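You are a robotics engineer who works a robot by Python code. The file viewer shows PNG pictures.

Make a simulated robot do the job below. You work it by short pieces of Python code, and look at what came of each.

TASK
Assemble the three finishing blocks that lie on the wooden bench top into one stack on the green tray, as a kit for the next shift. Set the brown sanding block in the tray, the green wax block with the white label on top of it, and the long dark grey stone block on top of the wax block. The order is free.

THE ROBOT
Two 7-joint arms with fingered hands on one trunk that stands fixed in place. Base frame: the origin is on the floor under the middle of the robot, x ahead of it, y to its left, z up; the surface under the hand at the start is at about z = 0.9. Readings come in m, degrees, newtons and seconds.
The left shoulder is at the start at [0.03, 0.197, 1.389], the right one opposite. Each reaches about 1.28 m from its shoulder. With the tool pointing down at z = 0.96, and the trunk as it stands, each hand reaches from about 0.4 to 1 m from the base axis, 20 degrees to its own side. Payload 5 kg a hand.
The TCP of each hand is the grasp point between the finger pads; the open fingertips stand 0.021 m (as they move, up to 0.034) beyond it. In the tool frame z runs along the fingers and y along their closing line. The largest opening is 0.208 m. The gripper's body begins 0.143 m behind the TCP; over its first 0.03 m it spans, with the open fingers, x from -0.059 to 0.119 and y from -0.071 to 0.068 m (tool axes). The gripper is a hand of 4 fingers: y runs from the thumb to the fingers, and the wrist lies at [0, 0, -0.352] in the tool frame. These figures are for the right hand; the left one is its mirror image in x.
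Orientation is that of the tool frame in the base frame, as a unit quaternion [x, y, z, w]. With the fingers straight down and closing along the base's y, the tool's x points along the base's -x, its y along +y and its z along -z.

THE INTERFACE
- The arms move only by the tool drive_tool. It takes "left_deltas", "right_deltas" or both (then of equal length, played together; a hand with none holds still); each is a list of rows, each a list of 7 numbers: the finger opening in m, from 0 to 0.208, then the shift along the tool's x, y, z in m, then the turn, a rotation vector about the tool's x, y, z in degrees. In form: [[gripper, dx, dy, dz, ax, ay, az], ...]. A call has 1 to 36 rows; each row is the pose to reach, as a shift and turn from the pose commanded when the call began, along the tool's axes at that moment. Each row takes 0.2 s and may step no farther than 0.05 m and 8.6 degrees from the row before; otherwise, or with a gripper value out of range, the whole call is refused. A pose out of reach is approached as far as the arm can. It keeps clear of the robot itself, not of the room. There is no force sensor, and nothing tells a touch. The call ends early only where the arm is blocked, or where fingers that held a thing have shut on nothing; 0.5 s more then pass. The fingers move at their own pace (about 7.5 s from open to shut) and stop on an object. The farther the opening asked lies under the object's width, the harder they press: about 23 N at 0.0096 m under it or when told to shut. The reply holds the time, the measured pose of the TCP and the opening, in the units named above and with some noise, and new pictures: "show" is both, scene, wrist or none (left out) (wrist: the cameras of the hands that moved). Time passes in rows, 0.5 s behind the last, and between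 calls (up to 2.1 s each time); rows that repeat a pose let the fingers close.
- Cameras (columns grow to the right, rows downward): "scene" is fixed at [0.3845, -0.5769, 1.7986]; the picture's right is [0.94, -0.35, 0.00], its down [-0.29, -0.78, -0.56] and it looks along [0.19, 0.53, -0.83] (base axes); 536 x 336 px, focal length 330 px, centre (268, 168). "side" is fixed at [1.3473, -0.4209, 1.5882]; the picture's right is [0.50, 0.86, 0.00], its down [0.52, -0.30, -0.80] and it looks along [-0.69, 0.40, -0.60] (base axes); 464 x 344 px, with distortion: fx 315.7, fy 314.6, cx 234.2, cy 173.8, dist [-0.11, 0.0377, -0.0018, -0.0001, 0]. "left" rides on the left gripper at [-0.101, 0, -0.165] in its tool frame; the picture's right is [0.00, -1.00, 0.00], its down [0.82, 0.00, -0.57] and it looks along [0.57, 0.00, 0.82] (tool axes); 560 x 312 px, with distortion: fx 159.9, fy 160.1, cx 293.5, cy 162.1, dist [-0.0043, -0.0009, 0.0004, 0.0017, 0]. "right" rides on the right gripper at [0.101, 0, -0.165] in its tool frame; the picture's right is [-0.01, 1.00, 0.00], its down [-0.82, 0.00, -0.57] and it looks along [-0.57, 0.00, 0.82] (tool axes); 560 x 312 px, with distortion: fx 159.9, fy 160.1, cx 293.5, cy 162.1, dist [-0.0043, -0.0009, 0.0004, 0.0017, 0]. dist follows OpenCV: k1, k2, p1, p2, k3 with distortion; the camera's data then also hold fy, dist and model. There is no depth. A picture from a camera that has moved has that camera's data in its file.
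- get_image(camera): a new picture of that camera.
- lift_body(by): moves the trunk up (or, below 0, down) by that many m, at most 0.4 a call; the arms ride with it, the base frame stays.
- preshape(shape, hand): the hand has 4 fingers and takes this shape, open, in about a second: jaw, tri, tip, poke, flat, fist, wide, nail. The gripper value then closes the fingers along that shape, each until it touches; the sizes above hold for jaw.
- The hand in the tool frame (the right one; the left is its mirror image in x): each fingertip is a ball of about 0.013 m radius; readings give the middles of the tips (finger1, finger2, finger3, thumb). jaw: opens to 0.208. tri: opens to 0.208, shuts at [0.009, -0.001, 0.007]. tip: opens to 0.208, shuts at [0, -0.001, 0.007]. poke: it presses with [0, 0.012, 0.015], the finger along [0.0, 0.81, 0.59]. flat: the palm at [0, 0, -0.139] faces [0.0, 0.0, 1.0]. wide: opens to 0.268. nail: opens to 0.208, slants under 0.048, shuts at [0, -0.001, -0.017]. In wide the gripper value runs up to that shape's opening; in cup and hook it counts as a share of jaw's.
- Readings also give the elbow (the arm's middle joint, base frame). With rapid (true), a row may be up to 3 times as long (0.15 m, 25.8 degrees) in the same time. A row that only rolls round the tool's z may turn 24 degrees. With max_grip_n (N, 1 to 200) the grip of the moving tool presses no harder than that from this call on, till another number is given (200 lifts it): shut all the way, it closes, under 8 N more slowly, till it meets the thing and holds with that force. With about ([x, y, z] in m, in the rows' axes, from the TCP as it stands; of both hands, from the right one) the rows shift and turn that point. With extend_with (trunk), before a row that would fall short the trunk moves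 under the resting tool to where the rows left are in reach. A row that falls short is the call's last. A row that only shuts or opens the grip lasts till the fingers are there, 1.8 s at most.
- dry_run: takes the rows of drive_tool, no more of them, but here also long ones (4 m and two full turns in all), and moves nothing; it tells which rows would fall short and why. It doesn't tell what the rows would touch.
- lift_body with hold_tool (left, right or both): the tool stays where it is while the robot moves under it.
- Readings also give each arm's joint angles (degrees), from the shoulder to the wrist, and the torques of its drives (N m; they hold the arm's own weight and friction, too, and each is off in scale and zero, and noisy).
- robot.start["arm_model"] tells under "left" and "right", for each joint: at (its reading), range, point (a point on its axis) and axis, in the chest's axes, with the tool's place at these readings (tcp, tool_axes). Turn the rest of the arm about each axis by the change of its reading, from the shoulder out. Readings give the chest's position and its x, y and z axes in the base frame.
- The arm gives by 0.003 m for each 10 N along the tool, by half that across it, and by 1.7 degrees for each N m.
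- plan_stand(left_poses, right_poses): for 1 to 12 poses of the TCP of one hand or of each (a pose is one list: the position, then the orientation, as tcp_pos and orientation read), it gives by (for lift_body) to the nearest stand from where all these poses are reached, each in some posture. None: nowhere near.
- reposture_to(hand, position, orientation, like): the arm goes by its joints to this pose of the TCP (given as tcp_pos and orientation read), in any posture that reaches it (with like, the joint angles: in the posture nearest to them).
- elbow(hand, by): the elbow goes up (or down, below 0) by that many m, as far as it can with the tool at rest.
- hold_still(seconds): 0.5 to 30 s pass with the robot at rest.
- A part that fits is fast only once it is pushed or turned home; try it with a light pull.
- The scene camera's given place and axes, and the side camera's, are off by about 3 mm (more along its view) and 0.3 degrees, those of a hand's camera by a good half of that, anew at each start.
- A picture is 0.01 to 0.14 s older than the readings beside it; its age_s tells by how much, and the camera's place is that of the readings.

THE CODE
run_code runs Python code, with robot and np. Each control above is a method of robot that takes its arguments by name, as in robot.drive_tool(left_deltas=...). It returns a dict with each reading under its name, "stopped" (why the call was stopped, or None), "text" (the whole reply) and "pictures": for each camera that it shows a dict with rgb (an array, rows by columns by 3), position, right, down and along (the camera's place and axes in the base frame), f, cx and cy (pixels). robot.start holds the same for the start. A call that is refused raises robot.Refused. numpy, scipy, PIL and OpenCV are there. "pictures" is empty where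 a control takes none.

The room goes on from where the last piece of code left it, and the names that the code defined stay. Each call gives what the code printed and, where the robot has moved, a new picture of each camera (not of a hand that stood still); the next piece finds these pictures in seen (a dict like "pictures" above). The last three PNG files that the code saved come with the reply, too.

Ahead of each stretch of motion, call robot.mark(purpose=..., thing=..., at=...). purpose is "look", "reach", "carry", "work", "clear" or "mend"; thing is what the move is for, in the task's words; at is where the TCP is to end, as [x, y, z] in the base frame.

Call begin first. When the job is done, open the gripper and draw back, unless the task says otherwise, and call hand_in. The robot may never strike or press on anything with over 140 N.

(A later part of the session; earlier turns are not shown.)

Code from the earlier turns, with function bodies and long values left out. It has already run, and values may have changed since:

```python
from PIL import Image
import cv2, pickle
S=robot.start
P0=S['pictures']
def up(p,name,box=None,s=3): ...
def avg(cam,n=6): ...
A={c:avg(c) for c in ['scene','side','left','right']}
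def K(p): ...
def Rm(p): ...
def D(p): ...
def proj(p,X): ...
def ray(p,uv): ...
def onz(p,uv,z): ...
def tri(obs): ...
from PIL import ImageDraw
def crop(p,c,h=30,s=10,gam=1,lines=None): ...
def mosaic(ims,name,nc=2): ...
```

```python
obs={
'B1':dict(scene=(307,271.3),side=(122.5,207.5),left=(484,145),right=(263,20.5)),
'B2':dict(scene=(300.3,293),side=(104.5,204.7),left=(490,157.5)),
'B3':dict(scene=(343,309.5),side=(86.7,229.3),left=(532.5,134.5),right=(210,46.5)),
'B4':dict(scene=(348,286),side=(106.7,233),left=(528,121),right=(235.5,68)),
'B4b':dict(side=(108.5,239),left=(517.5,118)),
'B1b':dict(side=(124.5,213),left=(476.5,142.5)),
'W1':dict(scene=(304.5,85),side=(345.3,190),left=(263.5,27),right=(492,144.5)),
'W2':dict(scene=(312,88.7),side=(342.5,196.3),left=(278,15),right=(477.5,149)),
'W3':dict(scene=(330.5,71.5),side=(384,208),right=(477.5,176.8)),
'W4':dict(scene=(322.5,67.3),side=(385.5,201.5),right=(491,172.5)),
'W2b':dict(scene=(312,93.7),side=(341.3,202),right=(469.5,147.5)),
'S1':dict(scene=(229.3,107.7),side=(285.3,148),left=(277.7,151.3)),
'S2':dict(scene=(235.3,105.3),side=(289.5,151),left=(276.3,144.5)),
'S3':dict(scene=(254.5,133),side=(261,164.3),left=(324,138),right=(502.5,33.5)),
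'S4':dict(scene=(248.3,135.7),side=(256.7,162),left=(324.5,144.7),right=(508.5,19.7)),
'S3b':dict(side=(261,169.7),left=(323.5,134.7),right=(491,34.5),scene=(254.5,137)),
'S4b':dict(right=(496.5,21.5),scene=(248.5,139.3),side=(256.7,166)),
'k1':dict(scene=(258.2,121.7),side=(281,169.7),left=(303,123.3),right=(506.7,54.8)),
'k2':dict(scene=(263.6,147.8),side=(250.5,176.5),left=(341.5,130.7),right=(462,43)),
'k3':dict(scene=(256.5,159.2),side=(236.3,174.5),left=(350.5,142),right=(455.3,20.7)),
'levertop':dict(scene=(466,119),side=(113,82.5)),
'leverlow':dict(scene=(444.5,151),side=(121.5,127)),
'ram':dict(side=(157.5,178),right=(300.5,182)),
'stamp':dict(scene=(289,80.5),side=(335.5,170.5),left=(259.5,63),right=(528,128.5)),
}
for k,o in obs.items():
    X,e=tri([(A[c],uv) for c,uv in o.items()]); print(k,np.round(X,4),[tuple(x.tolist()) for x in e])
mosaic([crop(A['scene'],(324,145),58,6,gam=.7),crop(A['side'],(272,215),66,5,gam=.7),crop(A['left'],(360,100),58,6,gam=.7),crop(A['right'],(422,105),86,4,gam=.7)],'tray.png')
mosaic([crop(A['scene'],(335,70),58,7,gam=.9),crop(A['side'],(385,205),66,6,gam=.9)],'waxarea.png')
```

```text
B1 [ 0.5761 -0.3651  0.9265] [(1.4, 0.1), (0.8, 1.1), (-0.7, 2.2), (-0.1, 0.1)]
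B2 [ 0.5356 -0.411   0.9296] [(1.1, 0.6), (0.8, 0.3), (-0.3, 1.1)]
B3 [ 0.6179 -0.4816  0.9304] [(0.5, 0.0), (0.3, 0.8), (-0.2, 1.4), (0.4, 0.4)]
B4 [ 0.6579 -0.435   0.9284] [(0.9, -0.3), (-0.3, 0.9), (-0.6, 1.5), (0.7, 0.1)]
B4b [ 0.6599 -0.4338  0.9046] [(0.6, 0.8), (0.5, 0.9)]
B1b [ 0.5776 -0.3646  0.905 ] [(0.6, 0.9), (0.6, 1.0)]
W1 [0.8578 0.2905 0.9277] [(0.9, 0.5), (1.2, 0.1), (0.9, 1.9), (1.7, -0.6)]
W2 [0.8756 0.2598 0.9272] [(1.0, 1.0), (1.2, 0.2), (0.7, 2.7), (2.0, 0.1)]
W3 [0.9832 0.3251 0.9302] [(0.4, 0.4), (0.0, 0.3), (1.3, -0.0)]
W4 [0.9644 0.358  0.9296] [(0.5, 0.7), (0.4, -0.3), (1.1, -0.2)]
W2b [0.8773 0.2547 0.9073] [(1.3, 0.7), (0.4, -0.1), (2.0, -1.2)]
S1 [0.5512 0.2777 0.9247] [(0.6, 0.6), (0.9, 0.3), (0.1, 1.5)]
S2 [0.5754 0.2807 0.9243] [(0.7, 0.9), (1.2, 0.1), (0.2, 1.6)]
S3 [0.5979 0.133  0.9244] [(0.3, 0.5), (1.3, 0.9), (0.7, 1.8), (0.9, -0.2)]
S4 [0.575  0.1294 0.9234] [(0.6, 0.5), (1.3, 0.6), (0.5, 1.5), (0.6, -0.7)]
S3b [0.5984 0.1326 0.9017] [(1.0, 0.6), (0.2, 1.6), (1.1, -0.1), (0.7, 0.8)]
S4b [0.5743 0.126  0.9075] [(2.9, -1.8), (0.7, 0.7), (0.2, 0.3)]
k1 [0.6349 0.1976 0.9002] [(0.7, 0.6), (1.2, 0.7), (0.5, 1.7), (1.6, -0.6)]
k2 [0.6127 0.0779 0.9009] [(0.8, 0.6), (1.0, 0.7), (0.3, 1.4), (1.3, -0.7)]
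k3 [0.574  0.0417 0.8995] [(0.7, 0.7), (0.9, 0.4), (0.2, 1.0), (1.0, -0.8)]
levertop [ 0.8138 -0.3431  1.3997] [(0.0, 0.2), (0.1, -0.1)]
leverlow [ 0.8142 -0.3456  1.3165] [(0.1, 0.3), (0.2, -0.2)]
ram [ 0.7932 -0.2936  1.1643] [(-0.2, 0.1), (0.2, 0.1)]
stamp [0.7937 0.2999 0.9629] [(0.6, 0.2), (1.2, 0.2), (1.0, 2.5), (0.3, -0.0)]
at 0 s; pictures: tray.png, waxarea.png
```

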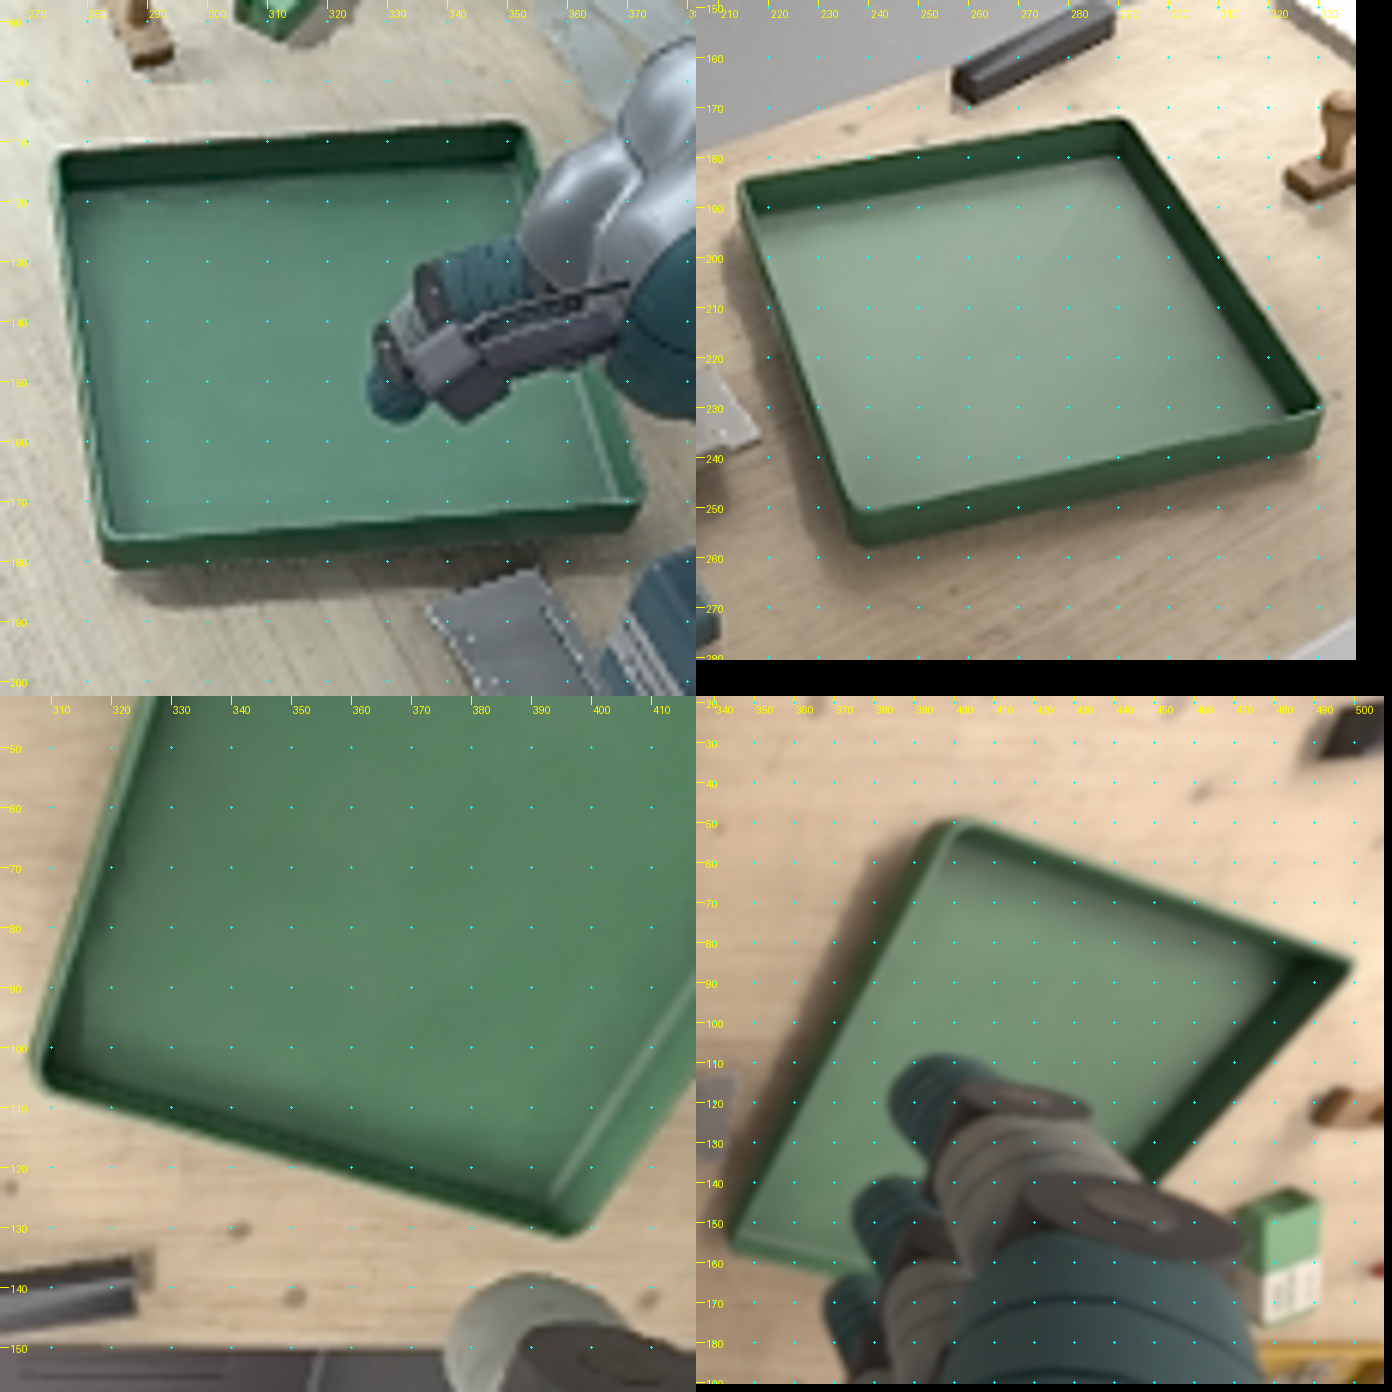

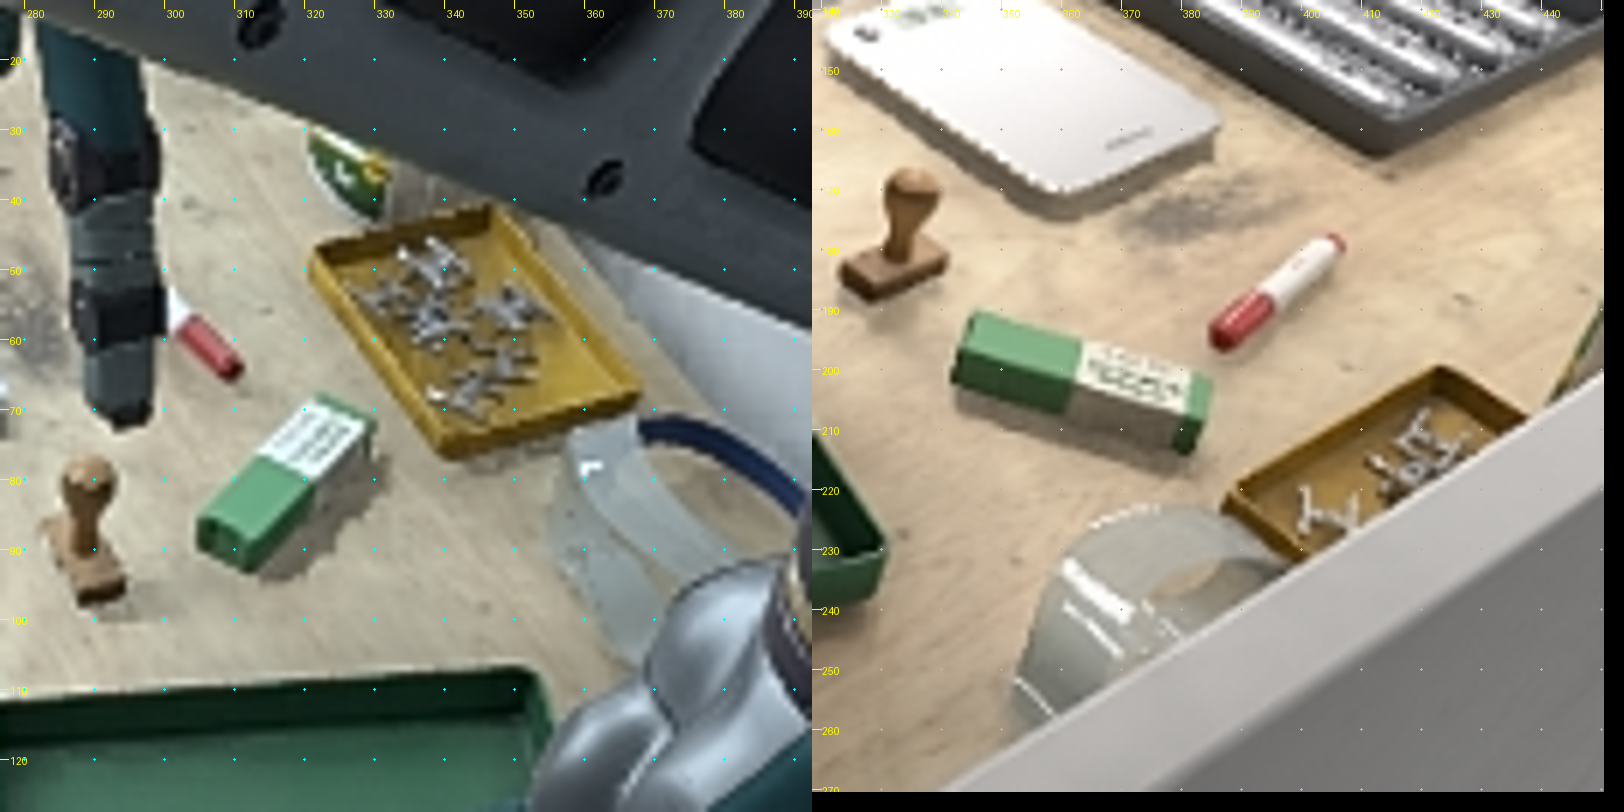

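```python
from scipy.optimize import least_squares
from scipy.spatial.transform import Rotation as Rot, Slerp
obs.update({
'T1':dict(scene=(274.7,112),side=(291.5,172.3),left=(307.3,106.5),right=(499.5,85)),
'T2':dict(scene=(283,175.7),side=(214,185),left=(397.5,131.3),right=(402,49.5)),
'T3':dict(scene=(372.5,169.5),side=(237.5,250),right=(345,153.5)),
'T4':dict(scene=(352.5,107),side=(330.5,229.7)),
'pen':dict(scene=(310,64.3),side=(386.5,194.5),right=(506,162)),
'Y1':dict(scene=(339.5,73),side=(387,221)),
'Y2':dict(scene=(320.5,48),side=(423.5,199.7)),
})
obs.pop('S4b');obs.pop('W2b')
cams=['scene','side','left','right']
def adj(p,d):
    q=dict(p); R=Rm(p); Rn=Rot.from_rotvec(d[3:]).as_matrix()@R
    q['right'],q['down'],q['along']=Rn; q['position']=p['position']+R.T@d[:3]
    q['cx']=p['cx']-.5;q['cy']=p['cy']-.5
    return q
names=list(obs)
X0=np.array([tri([(A[c],uv) for c,uv in obs[k].items()])[0] for k in names])
def res(x):
    r=[];C={c:adj(A[c],x[6*i:6*i+6]) for i,c in enumerate(cams)}
    for i,c in enumerate(cams):
        s=1 if i<2 else .6
        r+=list(x[6*i:6*i+3]/(np.array([.003,.003,.005])*s))+list(x[6*i+3:6*i+6]/(np.radians(.3)*s))
    X=x[24:].reshape(-1,3)
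    for k,Xk in zip(names,X):
        for c,uv in obs[k].items(): r+=list((proj(C[c],Xk)[0]-uv)/.5)
    return np.array(r)
sol=least_squares(res,np.r_[np.zeros(24),X0.ravel()],loss='soft_l1')
DC={c:sol.x[6*i:6*i+6] for i,c in enumerate(cams)}
for c in cams: print(c,np.round(DC[c][:3]*1000,1),np.round(np.degrees(DC[c][3:]),2))
C={c:adj(A[c],DC[c]) for c in cams}
PT={}
for k,o in obs.items():
    X,e=tri([(C[c],uv) for c,uv in o.items()]); PT[k]=X; print(k,np.round(X,4),[tuple(x.tolist()) for x in e])
def rect(a,b,c,d):
    a,b,c,d=[PT[k] for k in (a,b,c,d)]
    L=(c+d-a-b)/2;W=(a+d-b-c)/2
    print(np.round((a+b+c+d)/4,4),'L',np.linalg.norm(L[:2]).round(4),'W',np.linalg.norm(W[:2]).round(4),'yaw',np.degrees(np.arctan2(L[1],L[0])).round(1))
rect('B1','B2','B3','B4');rect('W1','W2','W3','W4');rect('S1','S2','S3','S4');rect('T1','T2','T3','T4')
for n,c,uv in [('gog','scene',(355,88)),('gog','scene',(364,103)),('gog','side',(353,255)),('corner','side',(72.5,225)),('corner2','scene',(529,250))]:
    print(n,onz(C[c],uv,.9))
```

```text
scene [ 0.9 -0.4  3. ] [ 0.05 -0.06  0.04]
side [-0.3  0.6 -4.5] [ 0.05 -0.13 -0.03]
left [-0.1  0.8  0.8] [ 0.04  0.07 -0.04]
right [ 0.  -0.1  0.1] [ 0.02 -0.01  0.07]
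B1 [ 0.5769 -0.3652  0.9257] [(0.5, -0.2), (0.3, 0.4), (-0.5, 0.8), (-0.4, -0.0)]
B2 [ 0.5363 -0.4112  0.9289] [(0.1, 0.5), (0.3, -0.4), (0.0, -0.2)]
B3 [ 0.6185 -0.4818  0.9296] [(-0.3, -0.1), (-0.1, 0.0), (0.3, -0.1), (0.1, 0.1)]
B4 [ 0.6587 -0.4352  0.9275] [(0.0, -0.4), (-0.7, 0.1), (-0.2, -0.0), (0.4, -0.2)]
B4b [ 0.6585 -0.4345  0.9023] [(-0.1, -0.1), (-0.1, -0.1)]
B1b [ 0.5764 -0.3646  0.9031] [(-0.0, -0.0), (0.0, 0.0)]
W1 [0.8598 0.2917 0.925 ] [(0.3, -0.1), (0.0, -0.1), (0.0, -0.6), (0.2, -0.7)]
W2 [0.8777 0.2609 0.9246] [(0.3, 0.4), (0.1, -0.1), (-0.2, 0.2), (0.5, -0.1)]
W3 [0.9876 0.3287 0.9264] [(-0.0, -0.5), (-0.4, 0.4), (-0.1, -0.0)]
W4 [0.9688 0.3618 0.9257] [(0.0, -0.2), (0.0, -0.2), (-0.5, -0.2)]
S1 [0.5533 0.2775 0.9234] [(-0.0, -0.1), (-0.2, -0.0), (-0.1, -0.1)]
S2 [0.5774 0.2806 0.9228] [(0.1, 0.2), (0.0, -0.2), (-0.1, -0.1)]
S3 [0.5993 0.1331 0.9236] [(-0.4, -0.2), (0.3, 0.3), (0.5, 0.3), (-0.4, 0.4)]
S4 [0.5765 0.1294 0.9226] [(-0.2, -0.2), (0.2, 0.0), (0.2, 0.1), (-0.7, 0.0)]
S3b [0.5998 0.1327 0.9008] [(-0.1, 0.1), (-0.1, 0.2), (-0.1, 0.4), (-0.0, 0.1)]
k1 [0.6364 0.1978 0.8991] [(-0.0, -0.1), (0.1, 0.3), (0.2, 0.2), (0.3, -0.1)]
k2 [0.614  0.0779 0.9   ] [(0.0, -0.1), (-0.0, 0.1), (0.1, -0.1), (0.3, -0.3)]
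k3 [0.5754 0.0417 0.8987] [(-0.1, -0.0), (-0.1, -0.2), (0.0, -0.4), (0.1, -0.3)]
levertop [ 0.8145 -0.3434  1.399 ] [(-0.1, -0.1), (-0.1, 0.1)]
leverlow [ 0.8155 -0.3459  1.3154] [(-0.0, 0.0), (0.0, -0.0)]
ram [ 0.7955 -0.2929  1.1628] [(-0.1, 0.0), (0.1, 0.0)]
stamp [0.7954 0.3009 0.9606] [(-0.1, -0.5), (0.1, -0.1), (0.2, 0.3), (-1.4, 0.0)]
T1 [0.6973 0.1917 0.9309] [(-0.1, 0.4), (-0.3, -0.1), (-0.3, -0.5), (0.7, 0.3)]
T2 [ 0.6262 -0.0723  0.9331] [(0.6, 0.4), (0.3, -0.3), (-0.3, 0.3), (-0.0, -0.3)]
T3 [ 0.895  -0.1446  0.9293] [(-1.4, 0.6), (-0.1, 0.2), (-0.1, 1.5)]
T4 [0.9697 0.1167 0.9333] [(0.0, 0.1), (0.1, -0.1)]
pen [0.9386 0.4125 0.9089] [(0.0, 0.2), (0.0, 0.2), (0.6, 0.1)]
Y1 [1.0222 0.3119 0.9143] [(0.2, 1.1), (1.0, -1.0)]
Y2 [1.0244 0.4942 0.9126] [(-0.0, -0.3), (-0.3, 0.3)]
[ 0.5976 -0.4233  0.928 ] L 0.108 W 0.0614 yaw -40.6
[0.9235 0.3108 0.9254] L 0.1293 W 0.0368 yaw 32.2
[0.5766 0.2052 0.9231] L 0.1496 W 0.0237 yaw -81.3
[0.797  0.0229 0.9317] L 0.2804 W 0.2725 yaw -15.2
gog [1.05131976 0.23215781 0.9       ]
gog [1.04339322 0.14753612 0.9       ]
gog [1.05293654 0.13074236 0.9       ]
corner [ 0.54566212 -0.51998408  0.9       ]
corner2 [ 1.19038387 -0.51994773  0.9       ]
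at 0 s; pictures: none, as the robot has not moved
```

```python
for n,o in dict(label=dict(scene=(373,200),right=(298.5,142)),
  t1=dict(scene=(336.5,188),side=(209,221),right=(346,113.5)),t2=dict(scene=(354.5,181.5),side=(218.5,236)),
  t3=dict(scene=(383,266),side=(120,257),right=(249,113.5)),base=dict(scene=(335,213),right=(319,97))).items():
    print(n,*tri([(C[c],uv) for c,uv in o.items()]))
R0=Rot.from_quat([0,1,0,0])
def ori(yaw): return Rot.from_euler('z',yaw,degrees=True)*R0
cmd={h:(np.array(S[h+'_tcp_pos'],float),Rot.from_quat(S[h+'_orientation'])) for h in('left','right')}
from math import comb
def bez(P,n):
    P=np.array(P,float);m=len(P)-1;u=np.linspace(0,1,600)
    B=sum(comb(m,i)*((1-u)**(m-i)*u**i)[:,None]*P[i] for i in range(m+1))
    L=np.r_[0,np.cumsum(np.linalg.norm(np.diff(B,axis=0),axis=1))]
    t=np.arange(1,n+1)/n; s=(1-np.cos(np.pi*t))/2
    return np.array([np.interp(s*L[-1],L,B[:,k]) for k in range(3)]).T,s
def plan(h,pts,R1,n,grip,rs=(0,1)):
    p0,r0=cmd[h]
    if R1 is None: R1=r0
    X,s=bez([p0]+list(pts),n)
    f=np.clip((s-rs[0])/(rs[1]-rs[0]),0,1)
    rv=(r0.inv()*R1).as_rotvec()
    g=np.broadcast_to(grip,(n,))
    rows=[[float(g[i])]+r0.inv().apply(X[i]-p0).tolist()+np.degrees(rv*f[i]).tolist() for i in range(n)]
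    poses=[(X[i],r0*Rot.from_rotvec(rv*f[i])) for i in range(n)]
    a=np.diff(np.vstack([np.zeros(7),rows]),axis=0)
    print('max step',np.linalg.norm(a[:,1:4],axis=1).max().round(4),np.linalg.norm(a[:,4:],axis=1).max().round(2))
    return rows,poses
def rep(r,h):
    print('t',r['t'],'stopped',r['stopped'])
    for k in ['tcp_pos','orientation','width','fingertips','joint angles','joint torques','elbow']: print(' ',k,r[h+'_'+k])
def go(h,rows,poses,**kw):
    global last
    r=robot.drive_tool(**{h+'_deltas':rows},**kw); last=r
    cmd[h]=poses[-1] if r['stopped'] is None else (np.array(r[h+'_tcp_pos']),Rot.from_quat(r[h+'_orientation']))
    rep(r,h); return r
boxes={'head':([.755,-.335,.9],[.92,-.255,1.165]),'lever':([.798,-.365,1.0],[.835,-.325,1.41]),'ptable':([.73,-.43,.9],[.83,-.16,.975])}
def handpts(w,h):
    P=[]
    for z,hw in [(.02,w/2+.026),(-.03,w/2+.04),(-.08,w/4+.07),(-.14,.075),(-.22,.07),(-.35,.06)]:
        for x in np.linspace(-.06,.06,5): P.append([x,hw,z])
        for x in (-.02,.02): P.append([x,-hw,z])
        if z<-.1:
            for x in(-.06,.06):
                for y in (-.05,0): P.append([x,y,z])
    P.append([.12,0,-.16]);P=np.array(P)
    if h=='left':P[:,0]*=-1
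    return P
def clear(poses,ws,h):
    for n,(a,b) in boxes.items():
        ds=[]
        for (p,r),w in zip(poses,ws):
            X=p+r.apply(handpts(w,h)); ds.append(np.linalg.norm(np.maximum(0,np.maximum(np.array(a)-X,X-np.array(b))),axis=1).min())
        print(n,np.round(ds,3))
Bc=np.array([.5976,-.4233])
rows,poses=plan('right',[[.60,-.335,1.18],[*Bc,1.12],[*Bc,.985]],ori(-40.6),19,.095,rs=(.08,.92))
clear(poses,np.maximum(.095,.208-.0055*np.arange(19)),'right')
print(robot.dry_run(right_deltas=rows)['text'])
q=lambda y: ori(y).as_quat().tolist()
print(robot.plan_stand(left_poses=[[.9235,.3108,.924]+q(32.2),[.797,.023,.955]+q(-15.2),[.5766,.2052,.924]+q(-81.3)],right_poses=[[*Bc,.925]+q(-40.6),[.797,.023,.93]+q(-15.2)])['text'])
```

```text
label [ 0.77361976 -0.29388065  1.06850921] [array([ 0.6, -0.3]), array([-0. , -0.9])]
t1 [ 0.76369028 -0.16405766  0.93012163] [array([ 0.2, -0.7]), array([-0.8,  0.6]), array([ 0.5, -0.5])]
t2 [ 0.82559906 -0.16368399  0.92848929] [array([0., 0.]), array([ 0., -0.])]
t3 [ 0.76527972 -0.4220956   0.93113841] [array([-1.,  0.]), array([-0.1,  0.1]), array([-0.3,  0.9])]
base [ 0.7234792  -0.23810355  0.92314057] [array([0.5, 0.1]), array([ 0.3, -0.5])]
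max step 0.0257 3.99
head [0.082 0.077 0.072 0.063 0.051 0.039 0.033 0.039 0.042 0.045 0.046 0.046
 0.049 0.055 0.061 0.066 0.069 0.071 0.072]
lever [0.012 0.018 0.027 0.042 0.057 0.074 0.09  0.095 0.097 0.092 0.089 0.089
 0.088 0.087 0.088 0.09  0.092 0.093 0.095]
ptable [0.188 0.188 0.188 0.186 0.184 0.179 0.171 0.16  0.145 0.127 0.107 0.086
 0.066 0.049 0.036 0.03  0.031 0.033 0.034]
every row is in reach
right fingertips at the last pose, as now bent (base frame): [[0.645, -0.311, 0.977], [0.673, -0.335, 0.977], [0.701, -0.359, 0.977], [0.52, -0.513, 0.98]]
by: None
at 0 s; pictures: scene, side
```

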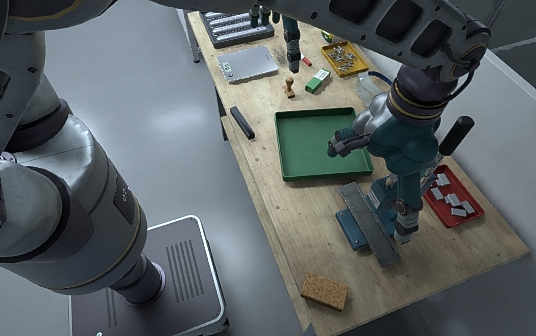

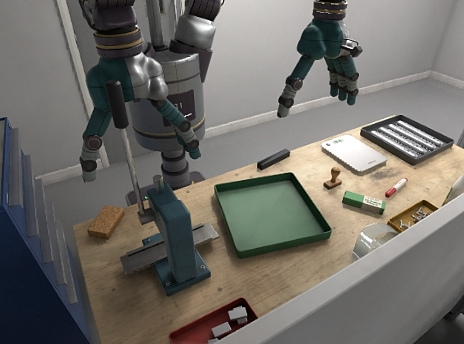

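```python
for h,p in [('left',[.9235,.3108,.924]+q(32.2)),('left',[.9235,.3108,1.0]+q(32.2)),('left',[.797,.023,.955]+q(-15.2)),('left',[.5766,.2052,.924]+q(-81.3)),('right',[*Bc,.925]+q(-40.6)),('right',[.797,.023,.93]+q(-15.2))]:
    print(h,np.round(p,3),robot.plan_stand(**{h+'_poses':[[float(x) for x in p]]}))
def dry(h,lst):
    p0,r0=cmd[h]
    rows=[[.08]+r0.inv().apply(np.array(p)-p0).tolist()+np.degrees((r0.inv()*ori(y)).as_rotvec()).tolist() for p,y in lst]
    print(robot.dry_run(**{h+'_deltas':rows})['text'])
dry('left',[([.9235,.3108,1.0],32.2),([.9235,.3108,.924],32.2),([.9235,.3108,1.0],32.2),([.797,.023,1.0],-15.2),([.797,.023,.955],-15.2),([.797,.023,1.03],-15.2),([.5766,.2052,1.0],-81.3),([.5766,.2052,.924],-81.3),([.797,.023,1.03],-15.2)])
dry('right',[([*Bc,1.0],-40.6),([*Bc,.925],-40.6),([.6,-.2,1.02],-30),([.797,.023,1.0],-15.2),([.797,.023,.93],-15.2)])
```

```text
left [ 0.924  0.311  0.924 -0.277  0.961  0.     0.   ] {'stopped': None, 'text': 'by: None', 'by': None, 'pictures': {}}
left [ 0.924  0.311  1.    -0.277  0.961  0.     0.   ] {'stopped': None, 'text': 'by: None', 'by': None, 'pictures': {}}
left [0.797 0.023 0.955 0.132 0.991 0.    0.   ] {'stopped': None, 'text': 'by: 0.0', 'by': 0.0, 'pictures': {}}
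left [0.577 0.205 0.924 0.651 0.759 0.    0.   ] {'stopped': None, 'text': 'by: 0.0', 'by': 0.0, 'pictures': {}}
right [ 0.598 -0.423  0.925  0.347  0.938  0.     0.   ] {'stopped': None, 'text': 'by: 0.0', 'by': 0.0, 'pictures': {}}
right [0.797 0.023 0.93  0.132 0.991 0.    0.   ] {'stopped': None, 'text': 'by: 0.0', 'by': 0.0, 'pictures': {}}
every row is in reach
left fingertips at the last pose, as now bent (base frame): [[0.862, 0.127, 1.024], [0.827, 0.137, 1.024], [0.791, 0.147, 1.024], [0.765, -0.092, 1.025]]
every row is in reach
right fingertips at the last pose, as now bent (base frame): [[0.792, 0.145, 0.923], [0.827, 0.135, 0.923], [0.863, 0.126, 0.923], [0.766, -0.091, 0.925]]
at 0 s; pictures: scene, side
```

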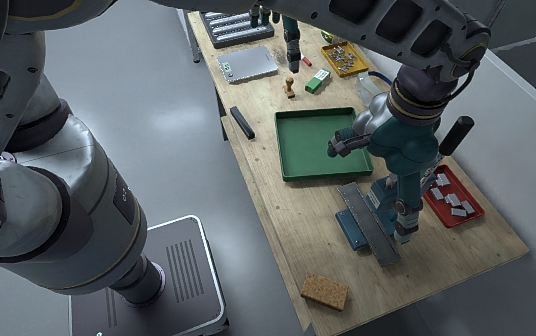

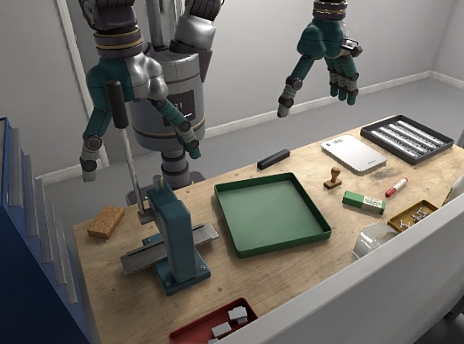

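```python
print('cabinet foot',onz(C['left'],(450,273),0.05))
rows,poses=plan('right',[[.59,-.325,1.185],[*Bc,1.12],[*Bc,.985]],ori(-40.6),19,.092,rs=(.1,.92))
robot.mark(purpose='reach',thing='brown sanding block',at=[.5976,-.4233,.925])
r=go('right',rows,poses)
def boxl(c,L,W,z0,z1,yaw):
    u=np.array([np.cos(np.radians(yaw)),np.sin(np.radians(yaw))]);v=np.array([-u[1],u[0]])
    cs=[np.array(c[:2])+a*u*L/2+b*v*W/2 for a,b in[(-1,1),(-1,-1),(1,-1),(1,1)]]
    ls=[]
    for i in range(4):
        a,b=cs[i],cs[(i+1)%4]
        ls+=[([*a,z1],[*b,z1]),([*a,z0],[*b,z0]),([*a,z0],[*a,z1])]
    return ls
def cam(c,n=4): return adj(avg(c,n),DC[c])
pr=cam('right');ls=boxl(Bc,.11,.063,.9,.928,-40.6)
crop(pr,proj(pr,[*Bc,.92])[0],60,8,.8,ls).save('r.png')
```

```text
cabinet foot [-2.73741086 -2.84814617  0.05      ]
max step 0.0261 4.09
t 4.9 stopped None
  tcp_pos [0.5979, -0.423, 0.9876]
  orientation [0.346, 0.938, 0.0, 0.002]
  width 0.091
  fingertips [[0.0373, 0.0584, 0.0075], [0.0009, 0.0579, 0.0077], [-0.0373, 0.0583, 0.0077], [-0.0001, -0.0607, 0.006]]
  joint angles [7.8, 36.5, -18.2, 108.9, -16.2, 28.9, -57.8]
  joint torques [-11.87, -44.88, 4.41, -12.99, 0.2, 0.06, 0.05]
  elbow [0.3405, -0.378, 1.7076]
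at 5 s; pictures: scene, right, side, r.png
```

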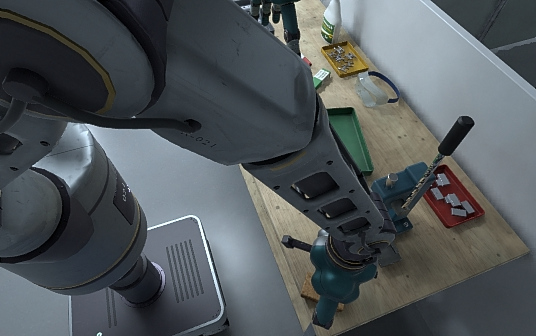

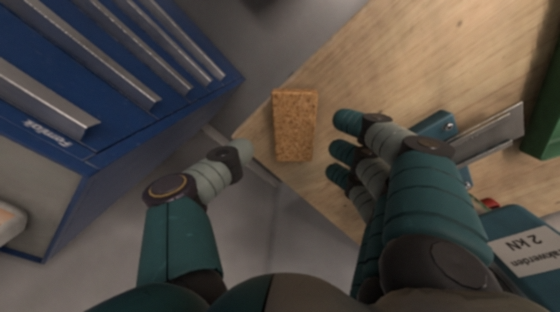

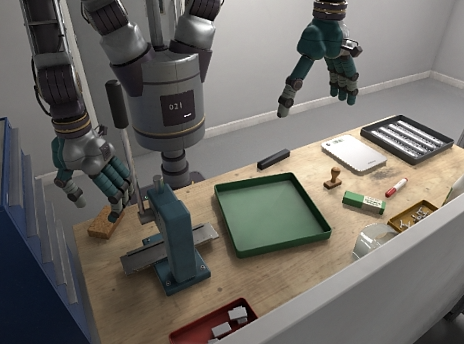

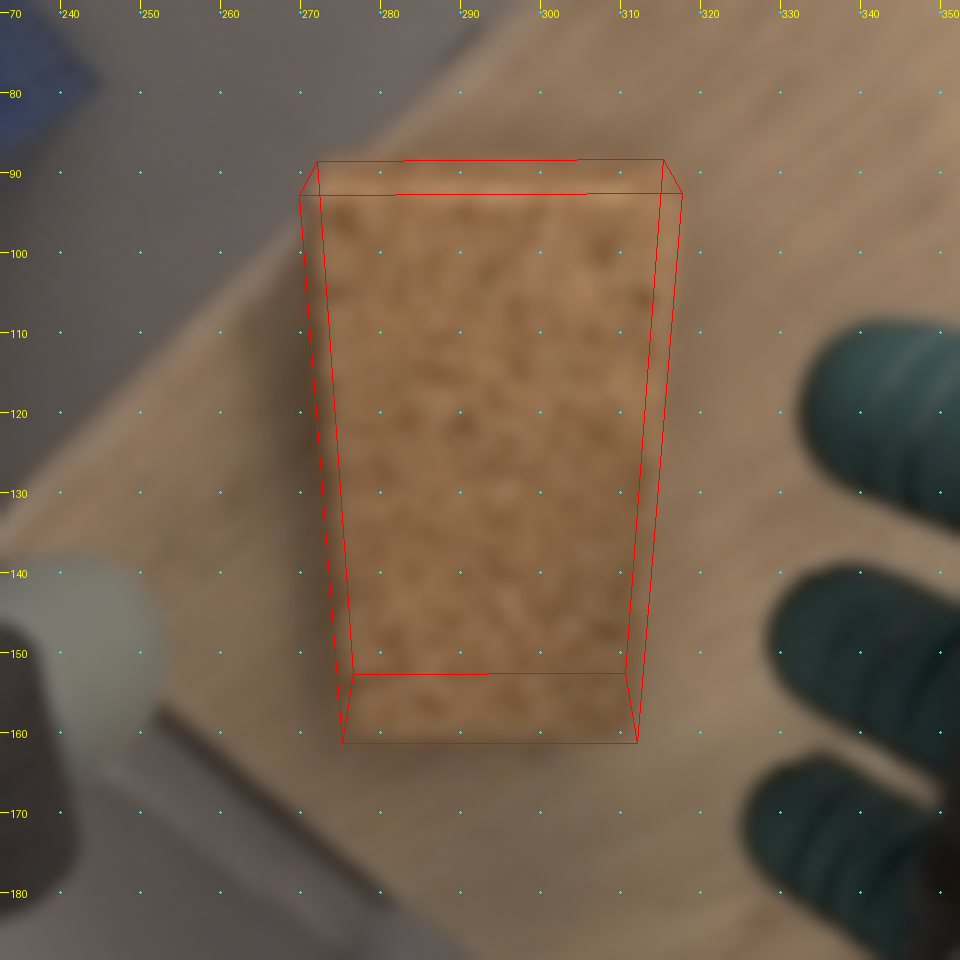

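```python
def meas(h,n=6):
    ps=[];qs=[]
    for i in range(n):
        r=robot.get_image(camera=h)
        if h+'_tcp_pos' not in r: print(r.keys()); r=last
        ps.append(r[h+'_tcp_pos']);qs.append(r[h+'_orientation'])
    return np.mean(ps,0),Rot.from_quat(qs).mean(),np.std(ps,0)
m=meas('right');print(m[0],m[2],np.degrees((m[1]*cmd['right'][1].inv()).as_rotvec()))
dz=m[0][2]-cmd['right'][0][2]
cmd['right']=(cmd['right'][0]+[0,0,dz],cmd['right'][1])
rows,poses=plan('right',[[.5982,-.4226,.9245]],None,6,.092)
rows.append([.048]+rows[-1][1:]);poses.append(poses[-1])
robot.mark(purpose='reach',thing='brown sanding block',at=[.5982,-.4226,.9245])
r=go('right',rows,poses,max_grip_n=14)
```

```text
dict_keys(['stopped', 'text', 'taken', 'pictures'])
dict_keys(['stopped', 'text', 'taken', 'pictures'])
dict_keys(['stopped', 'text', 'taken', 'pictures'])
dict_keys(['stopped', 'text', 'taken', 'pictures'])
dict_keys(['stopped', 'text', 'taken', 'pictures'])
dict_keys(['stopped', 'text', 'taken', 'pictures'])
[ 0.5979 -0.423   0.9876] [0.00000000e+00 0.00000000e+00 1.11022302e-16] [-0.0795292  -0.21499536  0.10499684]
max step 0.0158 0.0
t 7.8 stopped None
  tcp_pos [0.5969, -0.4224, 0.9233]
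  orientation [0.346, 0.938, 0.0, 0.002]
  width 0.0595
  fingertips [[0.0362, 0.0412, 0.0079], [0.0003, 0.0404, 0.0076], [-0.0368, 0.0409, 0.0078], [-0.0004, -0.0441, 0.0054]]
  joint angles [9.5, 42.9, -18.5, 107.4, -14.8, 23.6, -58.8]
  joint torques [-11.54, -45.74, 3.8, -10.6, 0.26, -0.18, 0.02]
  elbow [0.3797, -0.3718, 1.6655]
at 8 s; pictures: scene, right, side
```

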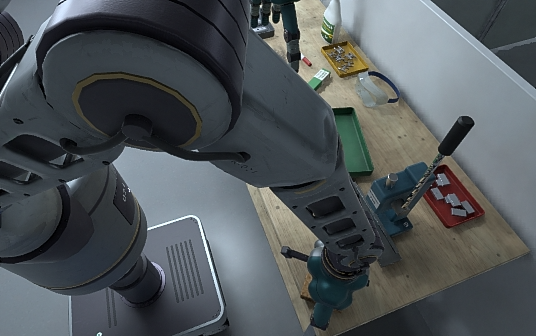

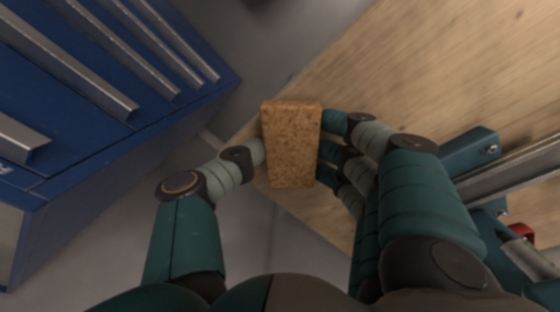

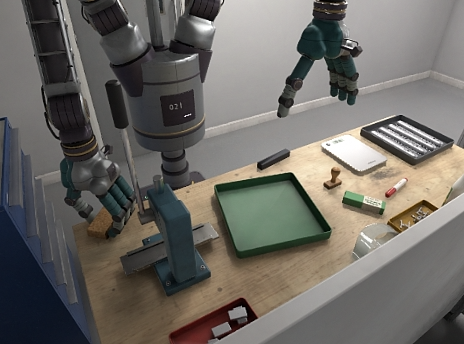

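```python
gB=cam('right')
Tc=np.array([.795,.015]);YS=-15.2
rows,poses=plan('right',[[.598,-.4226,1.08],[.57,-.25,1.03],[.66,-.02,1.03],[*Tc,1.07],[*Tc,.955]],ori(YS),22,.048,rs=(.12,.88))
clear(poses,[.06]*22,'right')
print(np.round([p for p,_ in poses],3))
d=robot.dry_run(right_deltas=rows);print(d['text'])
if d['text'].startswith('every row'):
    robot.mark(purpose='carry',thing='brown sanding block',at=[*Tc.tolist(),.927])
    r=go('right',rows,poses)
    pr=cam('right');ps=cam('side')
    mosaic([crop(gB,(293,145),60,6,.8),crop(pr,(293,145),60,6,.8),crop(ps,proj(ps,[*Tc,.93])[0],60,6,.8)],'r.png')
```

```text
max step 0.0432 2.38
head [0.084 0.083 0.082 0.078 0.07  0.06  0.058 0.054 0.056 0.072 0.08  0.081
 0.092 0.117 0.133 0.15  0.167 0.177 0.181 0.183 0.183 0.183]
lever [0.104 0.104 0.104 0.103 0.101 0.102 0.102 0.112 0.13  0.143 0.149 0.157
 0.173 0.195 0.214 0.227 0.24  0.248 0.252 0.253 0.253 0.253]
ptable [0.041 0.041 0.042 0.049 0.052 0.054 0.057 0.058 0.055 0.051 0.046 0.059
 0.074 0.061 0.07  0.088 0.102 0.11  0.108 0.104 0.103 0.103]
[[ 5.980e-01 -4.230e-01  9.280e-01]
 [ 5.980e-01 -4.220e-01  9.370e-01]
 [ 5.980e-01 -4.200e-01  9.520e-01]
 [ 5.970e-01 -4.140e-01  9.720e-01]
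 [ 5.960e-01 -3.990e-01  9.930e-01]
 [ 5.960e-01 -3.750e-01  1.011e+00]
 [ 5.980e-01 -3.420e-01  1.023e+00]
 [ 6.030e-01 -3.050e-01  1.031e+00]
 [ 6.110e-01 -2.660e-01  1.035e+00]
 [ 6.220e-01 -2.250e-01  1.037e+00]
 [ 6.360e-01 -1.840e-01  1.038e+00]
 [ 6.530e-01 -1.440e-01  1.038e+00]
 [ 6.730e-01 -1.070e-01  1.038e+00]
 [ 6.950e-01 -7.300e-02  1.036e+00]
 [ 7.190e-01 -4.300e-02  1.033e+00]
 [ 7.430e-01 -1.900e-02  1.027e+00]
 [ 7.650e-01 -1.000e-03  1.016e+00]
 [ 7.820e-01  1.000e-02  1.000e+00]
 [ 7.910e-01  1.400e-02  9.820e-01]
 [ 7.940e-01  1.500e-02  9.670e-01]
 [ 7.950e-01  1.500e-02  9.580e-01]
 [ 7.950e-01  1.500e-02  9.550e-01]]
every row is in reach
right fingertips at the last pose, as now bent (base frame): [[0.77, 0.065, 0.946], [0.805, 0.055, 0.946], [0.841, 0.045, 0.946], [0.783, -0.027, 0.949]]
t 13.3 stopped None
  tcp_pos [0.7948, 0.0155, 0.9531]
  orientation [0.13, 0.991, 0.0, 0.001]
  width 0.0585
  fingertips [[0.0362, 0.0412, 0.0079], [0.0003, 0.0404, 0.0076], [-0.0365, 0.0399, 0.0076], [0.0, -0.044, 0.0037]]
  joint angles [-17.7, 66.0, -8.3, 73.1, -16.4, 47.0, -49.2]
  joint torques [-16.58, -60.69, 5.78, -17.81, 0.19, -0.02, 0.03]
  elbow [0.4643, -0.1286, 1.5816]
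at 13 s; pictures: scene, right, side, r.png
```

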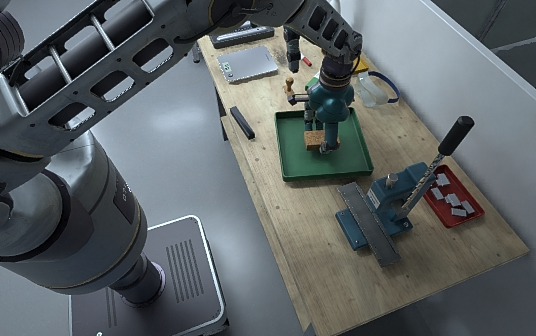

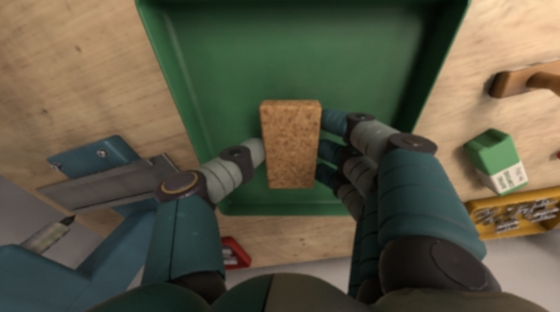

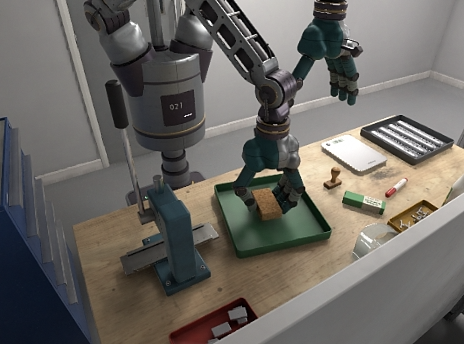

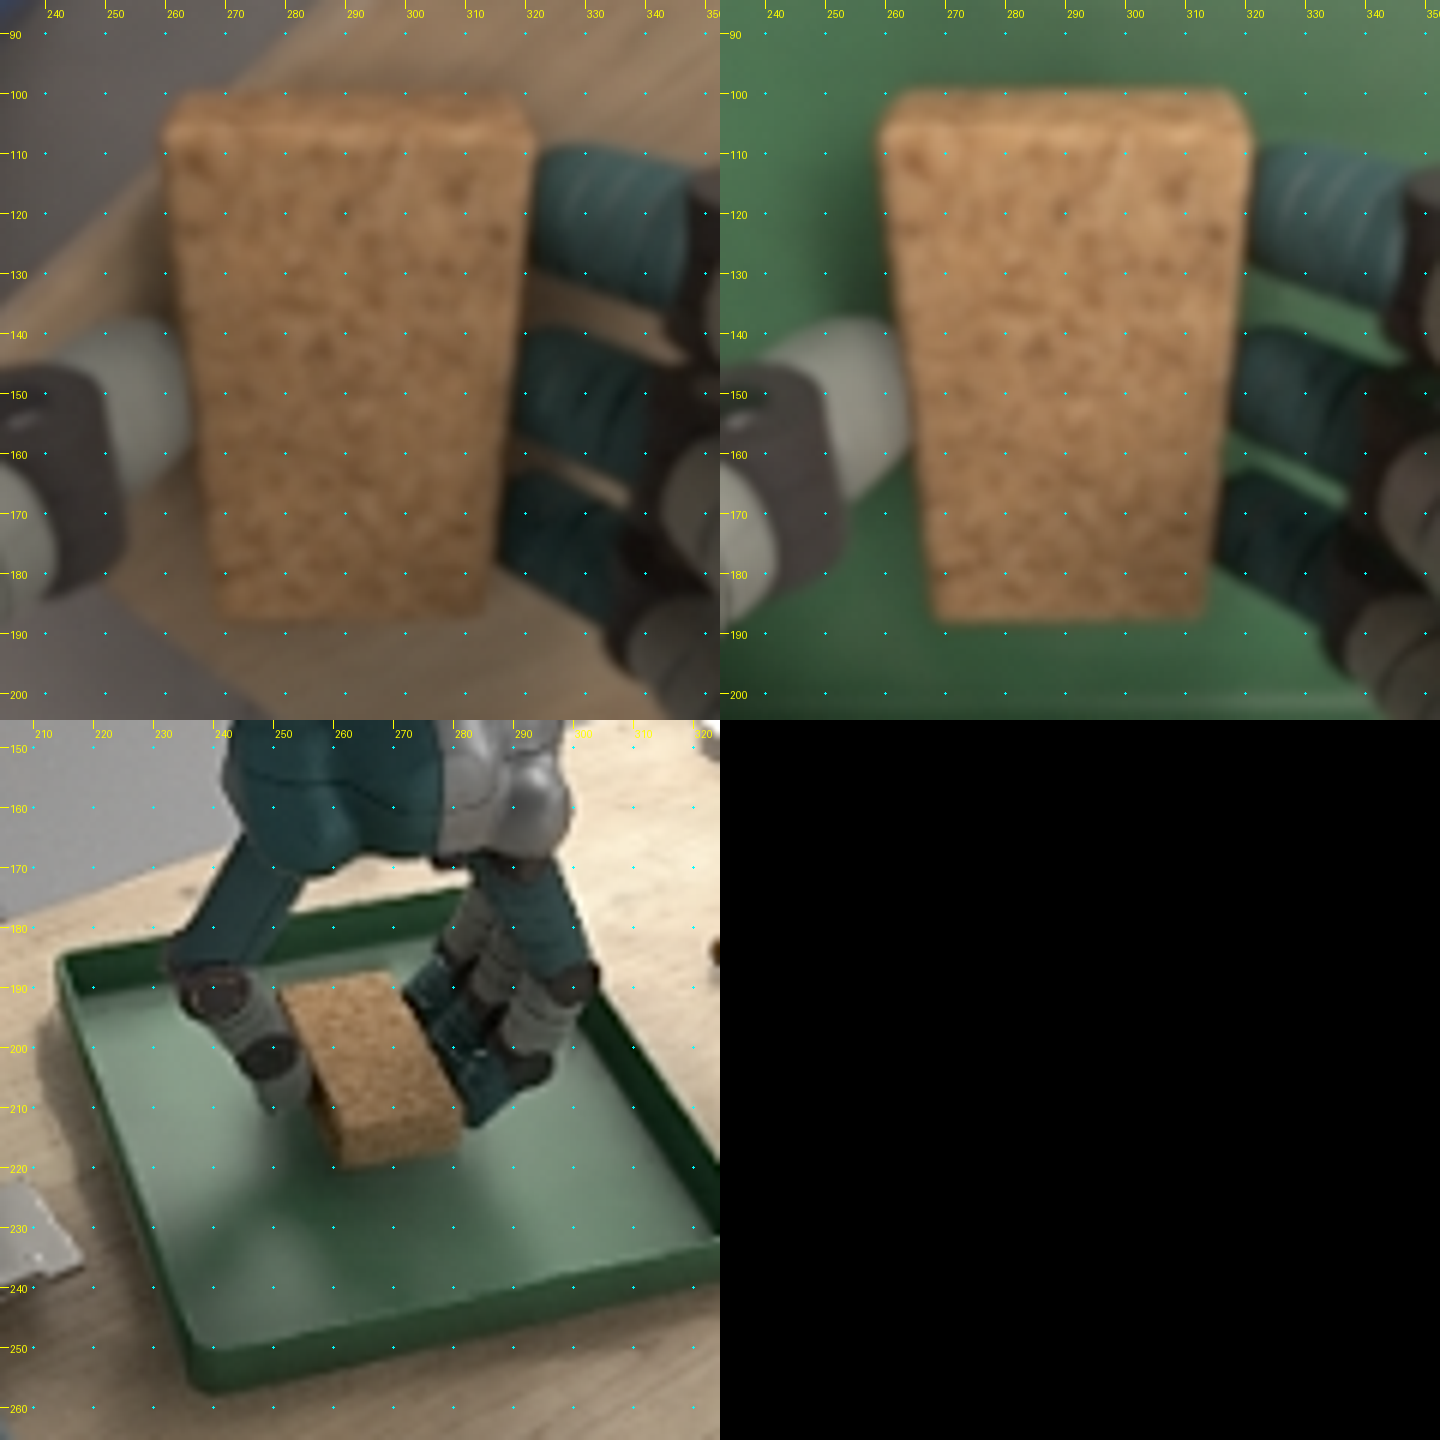

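```python
up_=pr['position'][2]-gB['position'][2];print('above pick height',up_)
z=cmd['right'][0][2]-up_+.0025
rows,poses=plan('right',[[*Tc,z]],None,5,.048)
robot.mark(purpose='carry',thing='brown sanding block',at=[*Tc.tolist(),float(z)])
r=go('right',rows,poses)
pr2=cam('right');ps=cam('side');print(pr2['position'][2]-gB['position'][2])
mosaic([crop(pr2,(293,145),60,6,.8),crop(ps,proj(ps,[*Tc,.93])[0],40,9,.8)],'r.png')
```

```text
above pick height 0.030500009757137736
max step 0.0087 0.0
t 14.6 stopped None
  tcp_pos [0.7939, 0.0154, 0.9268]
  orientation [0.13, 0.991, 0.0, 0.0]
  width 0.0581
  fingertips [[0.0369, 0.039, 0.0084], [0.0003, 0.0402, 0.0076], [-0.0365, 0.0399, 0.0076], [-0.0001, -0.0439, 0.006]]
  joint angles [-17.0, 68.2, -8.3, 72.2, -16.6, 45.6, -49.2]
  joint torques [-16.33, -58.24, 5.67, -15.93, 0.21, 0.01, 0.13]
  elbow [0.4736, -0.1238, 1.5656]
0.004099943645694104
at 15 s; pictures: scene, right, side, r.png
```

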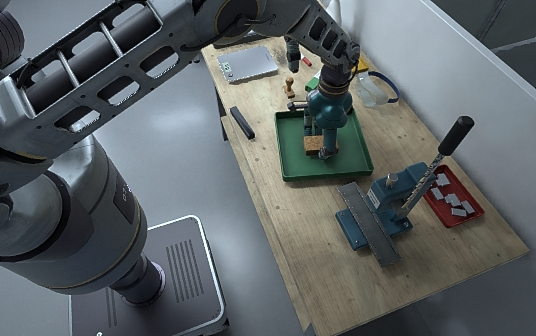

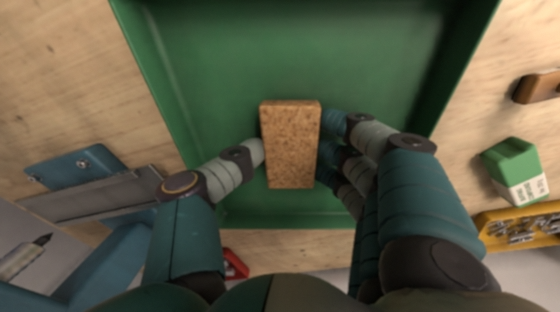

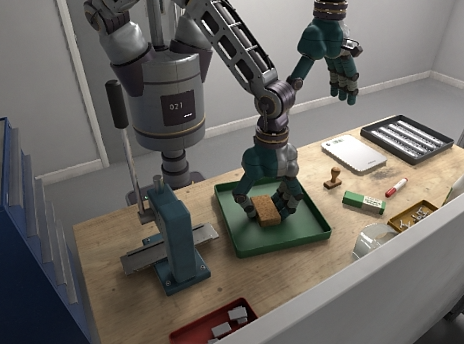

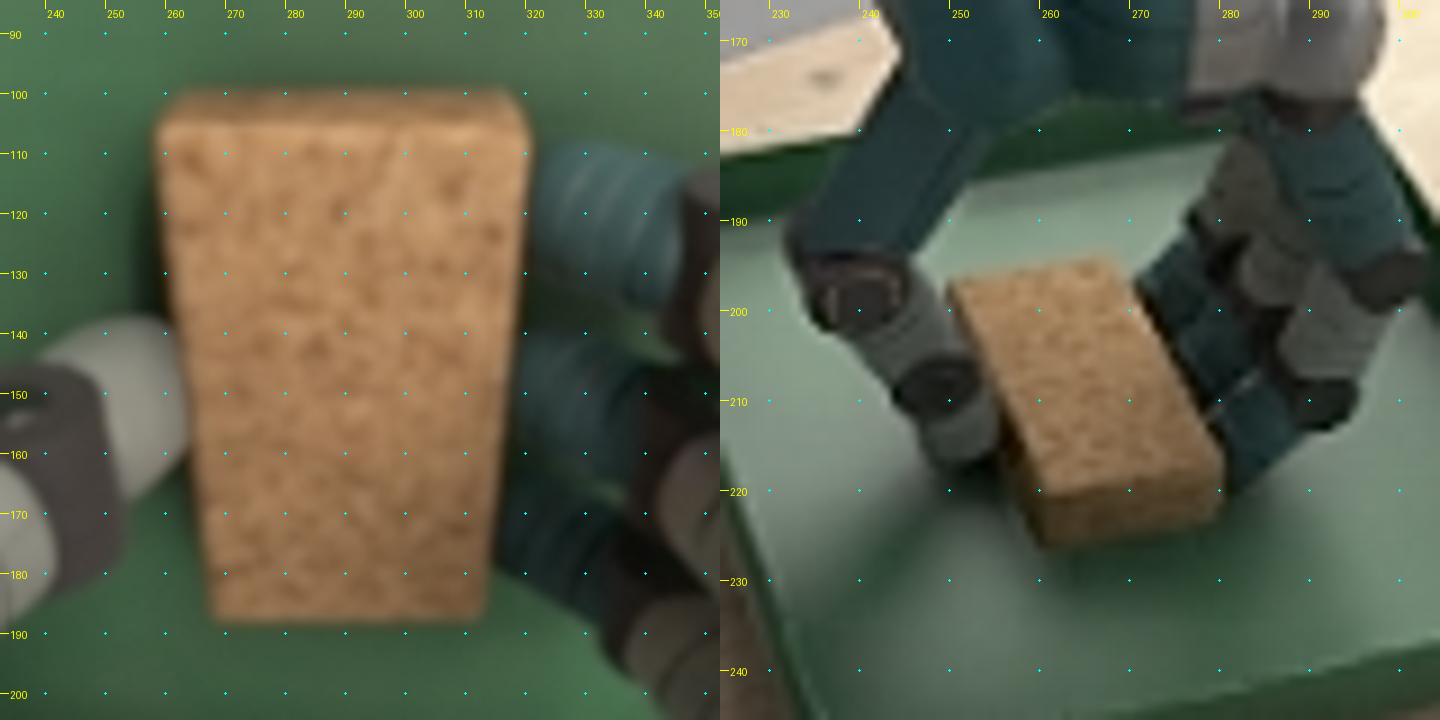

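```python
print('stack px',proj(C['scene'],[[.72,.035,.95],[.87,-.005,.95]]))
for p,y in [([.69,-.30,1.19],0),([.68,-.32,1.15],0),([.66,-.30,1.10],-15.2),([.65,-.28,1.06],-15.2),([.65,-.26,1.06],-5)]:
    X=np.array(p)+ori(y).apply(handpts(.09,'right'));uv=proj(C['scene'],X)
    print(p,y,'cam',uv[-1].round(),'min',uv.min(0).round(),'max',uv.max(0).round(),'wrist',proj(C['scene'],np.array(p)+[0,0,.352]).round())
rows,poses=plan('right',[[*Tc,1.10],[.66,-.06,1.16],[.685,-.31,1.19]],ori(0),17,.09,rs=(.2,1))
clear(poses,[.09]*17,'right');print(np.round([p for p,_ in poses],3))
```

```text
stack px [[298.20165564 139.32684413]
 [344.58452572 135.98518371]]
[0.69, -0.3, 1.19] 0 cam [314. 158.] min [314.  10.] max [484. 222.] wrist [[418.  42.]]
[0.68, -0.32, 1.15] 0 cam [310. 182.] min [310.  45.] max [471. 240.] wrist [[409.  79.]]
[0.66, -0.3, 1.1] -15.2 cam [289. 177.] min [289.  72.] max [429. 243.] wrist [[378. 101.]]
[0.65, -0.28, 1.06] -15.2 cam [280. 181.] min [280.  85.] max [405. 243.] wrist [[359. 112.]]
[0.65, -0.26, 1.06] -5 cam [278. 182.] min [278.  74.] max [400. 236.] wrist [[353. 104.]]
max step 0.0457 1.75
head [0.175 0.175 0.174 0.171 0.164 0.151 0.131 0.109 0.082 0.062 0.054 0.056
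 0.056 0.052 0.034 0.023 0.02 ]
lever [0.246 0.245 0.244 0.242 0.236 0.224 0.207 0.184 0.158 0.133 0.11  0.082
 0.064 0.057 0.055 0.054 0.053]
ptable [0.088 0.087 0.088 0.095 0.094 0.099 0.11  0.124 0.144 0.161 0.174 0.181
 0.186 0.19  0.193 0.194 0.195]
[[ 0.795  0.015  0.931]
 [ 0.795  0.015  0.944]
 [ 0.793  0.014  0.964]
 [ 0.788  0.011  0.991]
 [ 0.779  0.004  1.023]
 [ 0.765 -0.009  1.057]
 [ 0.747 -0.03   1.089]
 [ 0.727 -0.059  1.116]
 [ 0.71  -0.095  1.138]
 [ 0.696 -0.135  1.155]
 [ 0.688 -0.175  1.166]
 [ 0.683 -0.213  1.175]
 [ 0.682 -0.246  1.181]
 [ 0.682 -0.273  1.185]
 [ 0.684 -0.293  1.188]
 [ 0.685 -0.306  1.189]
 [ 0.685 -0.31   1.19 ]]
at 15 s; pictures: none, as the robot has not moved
```

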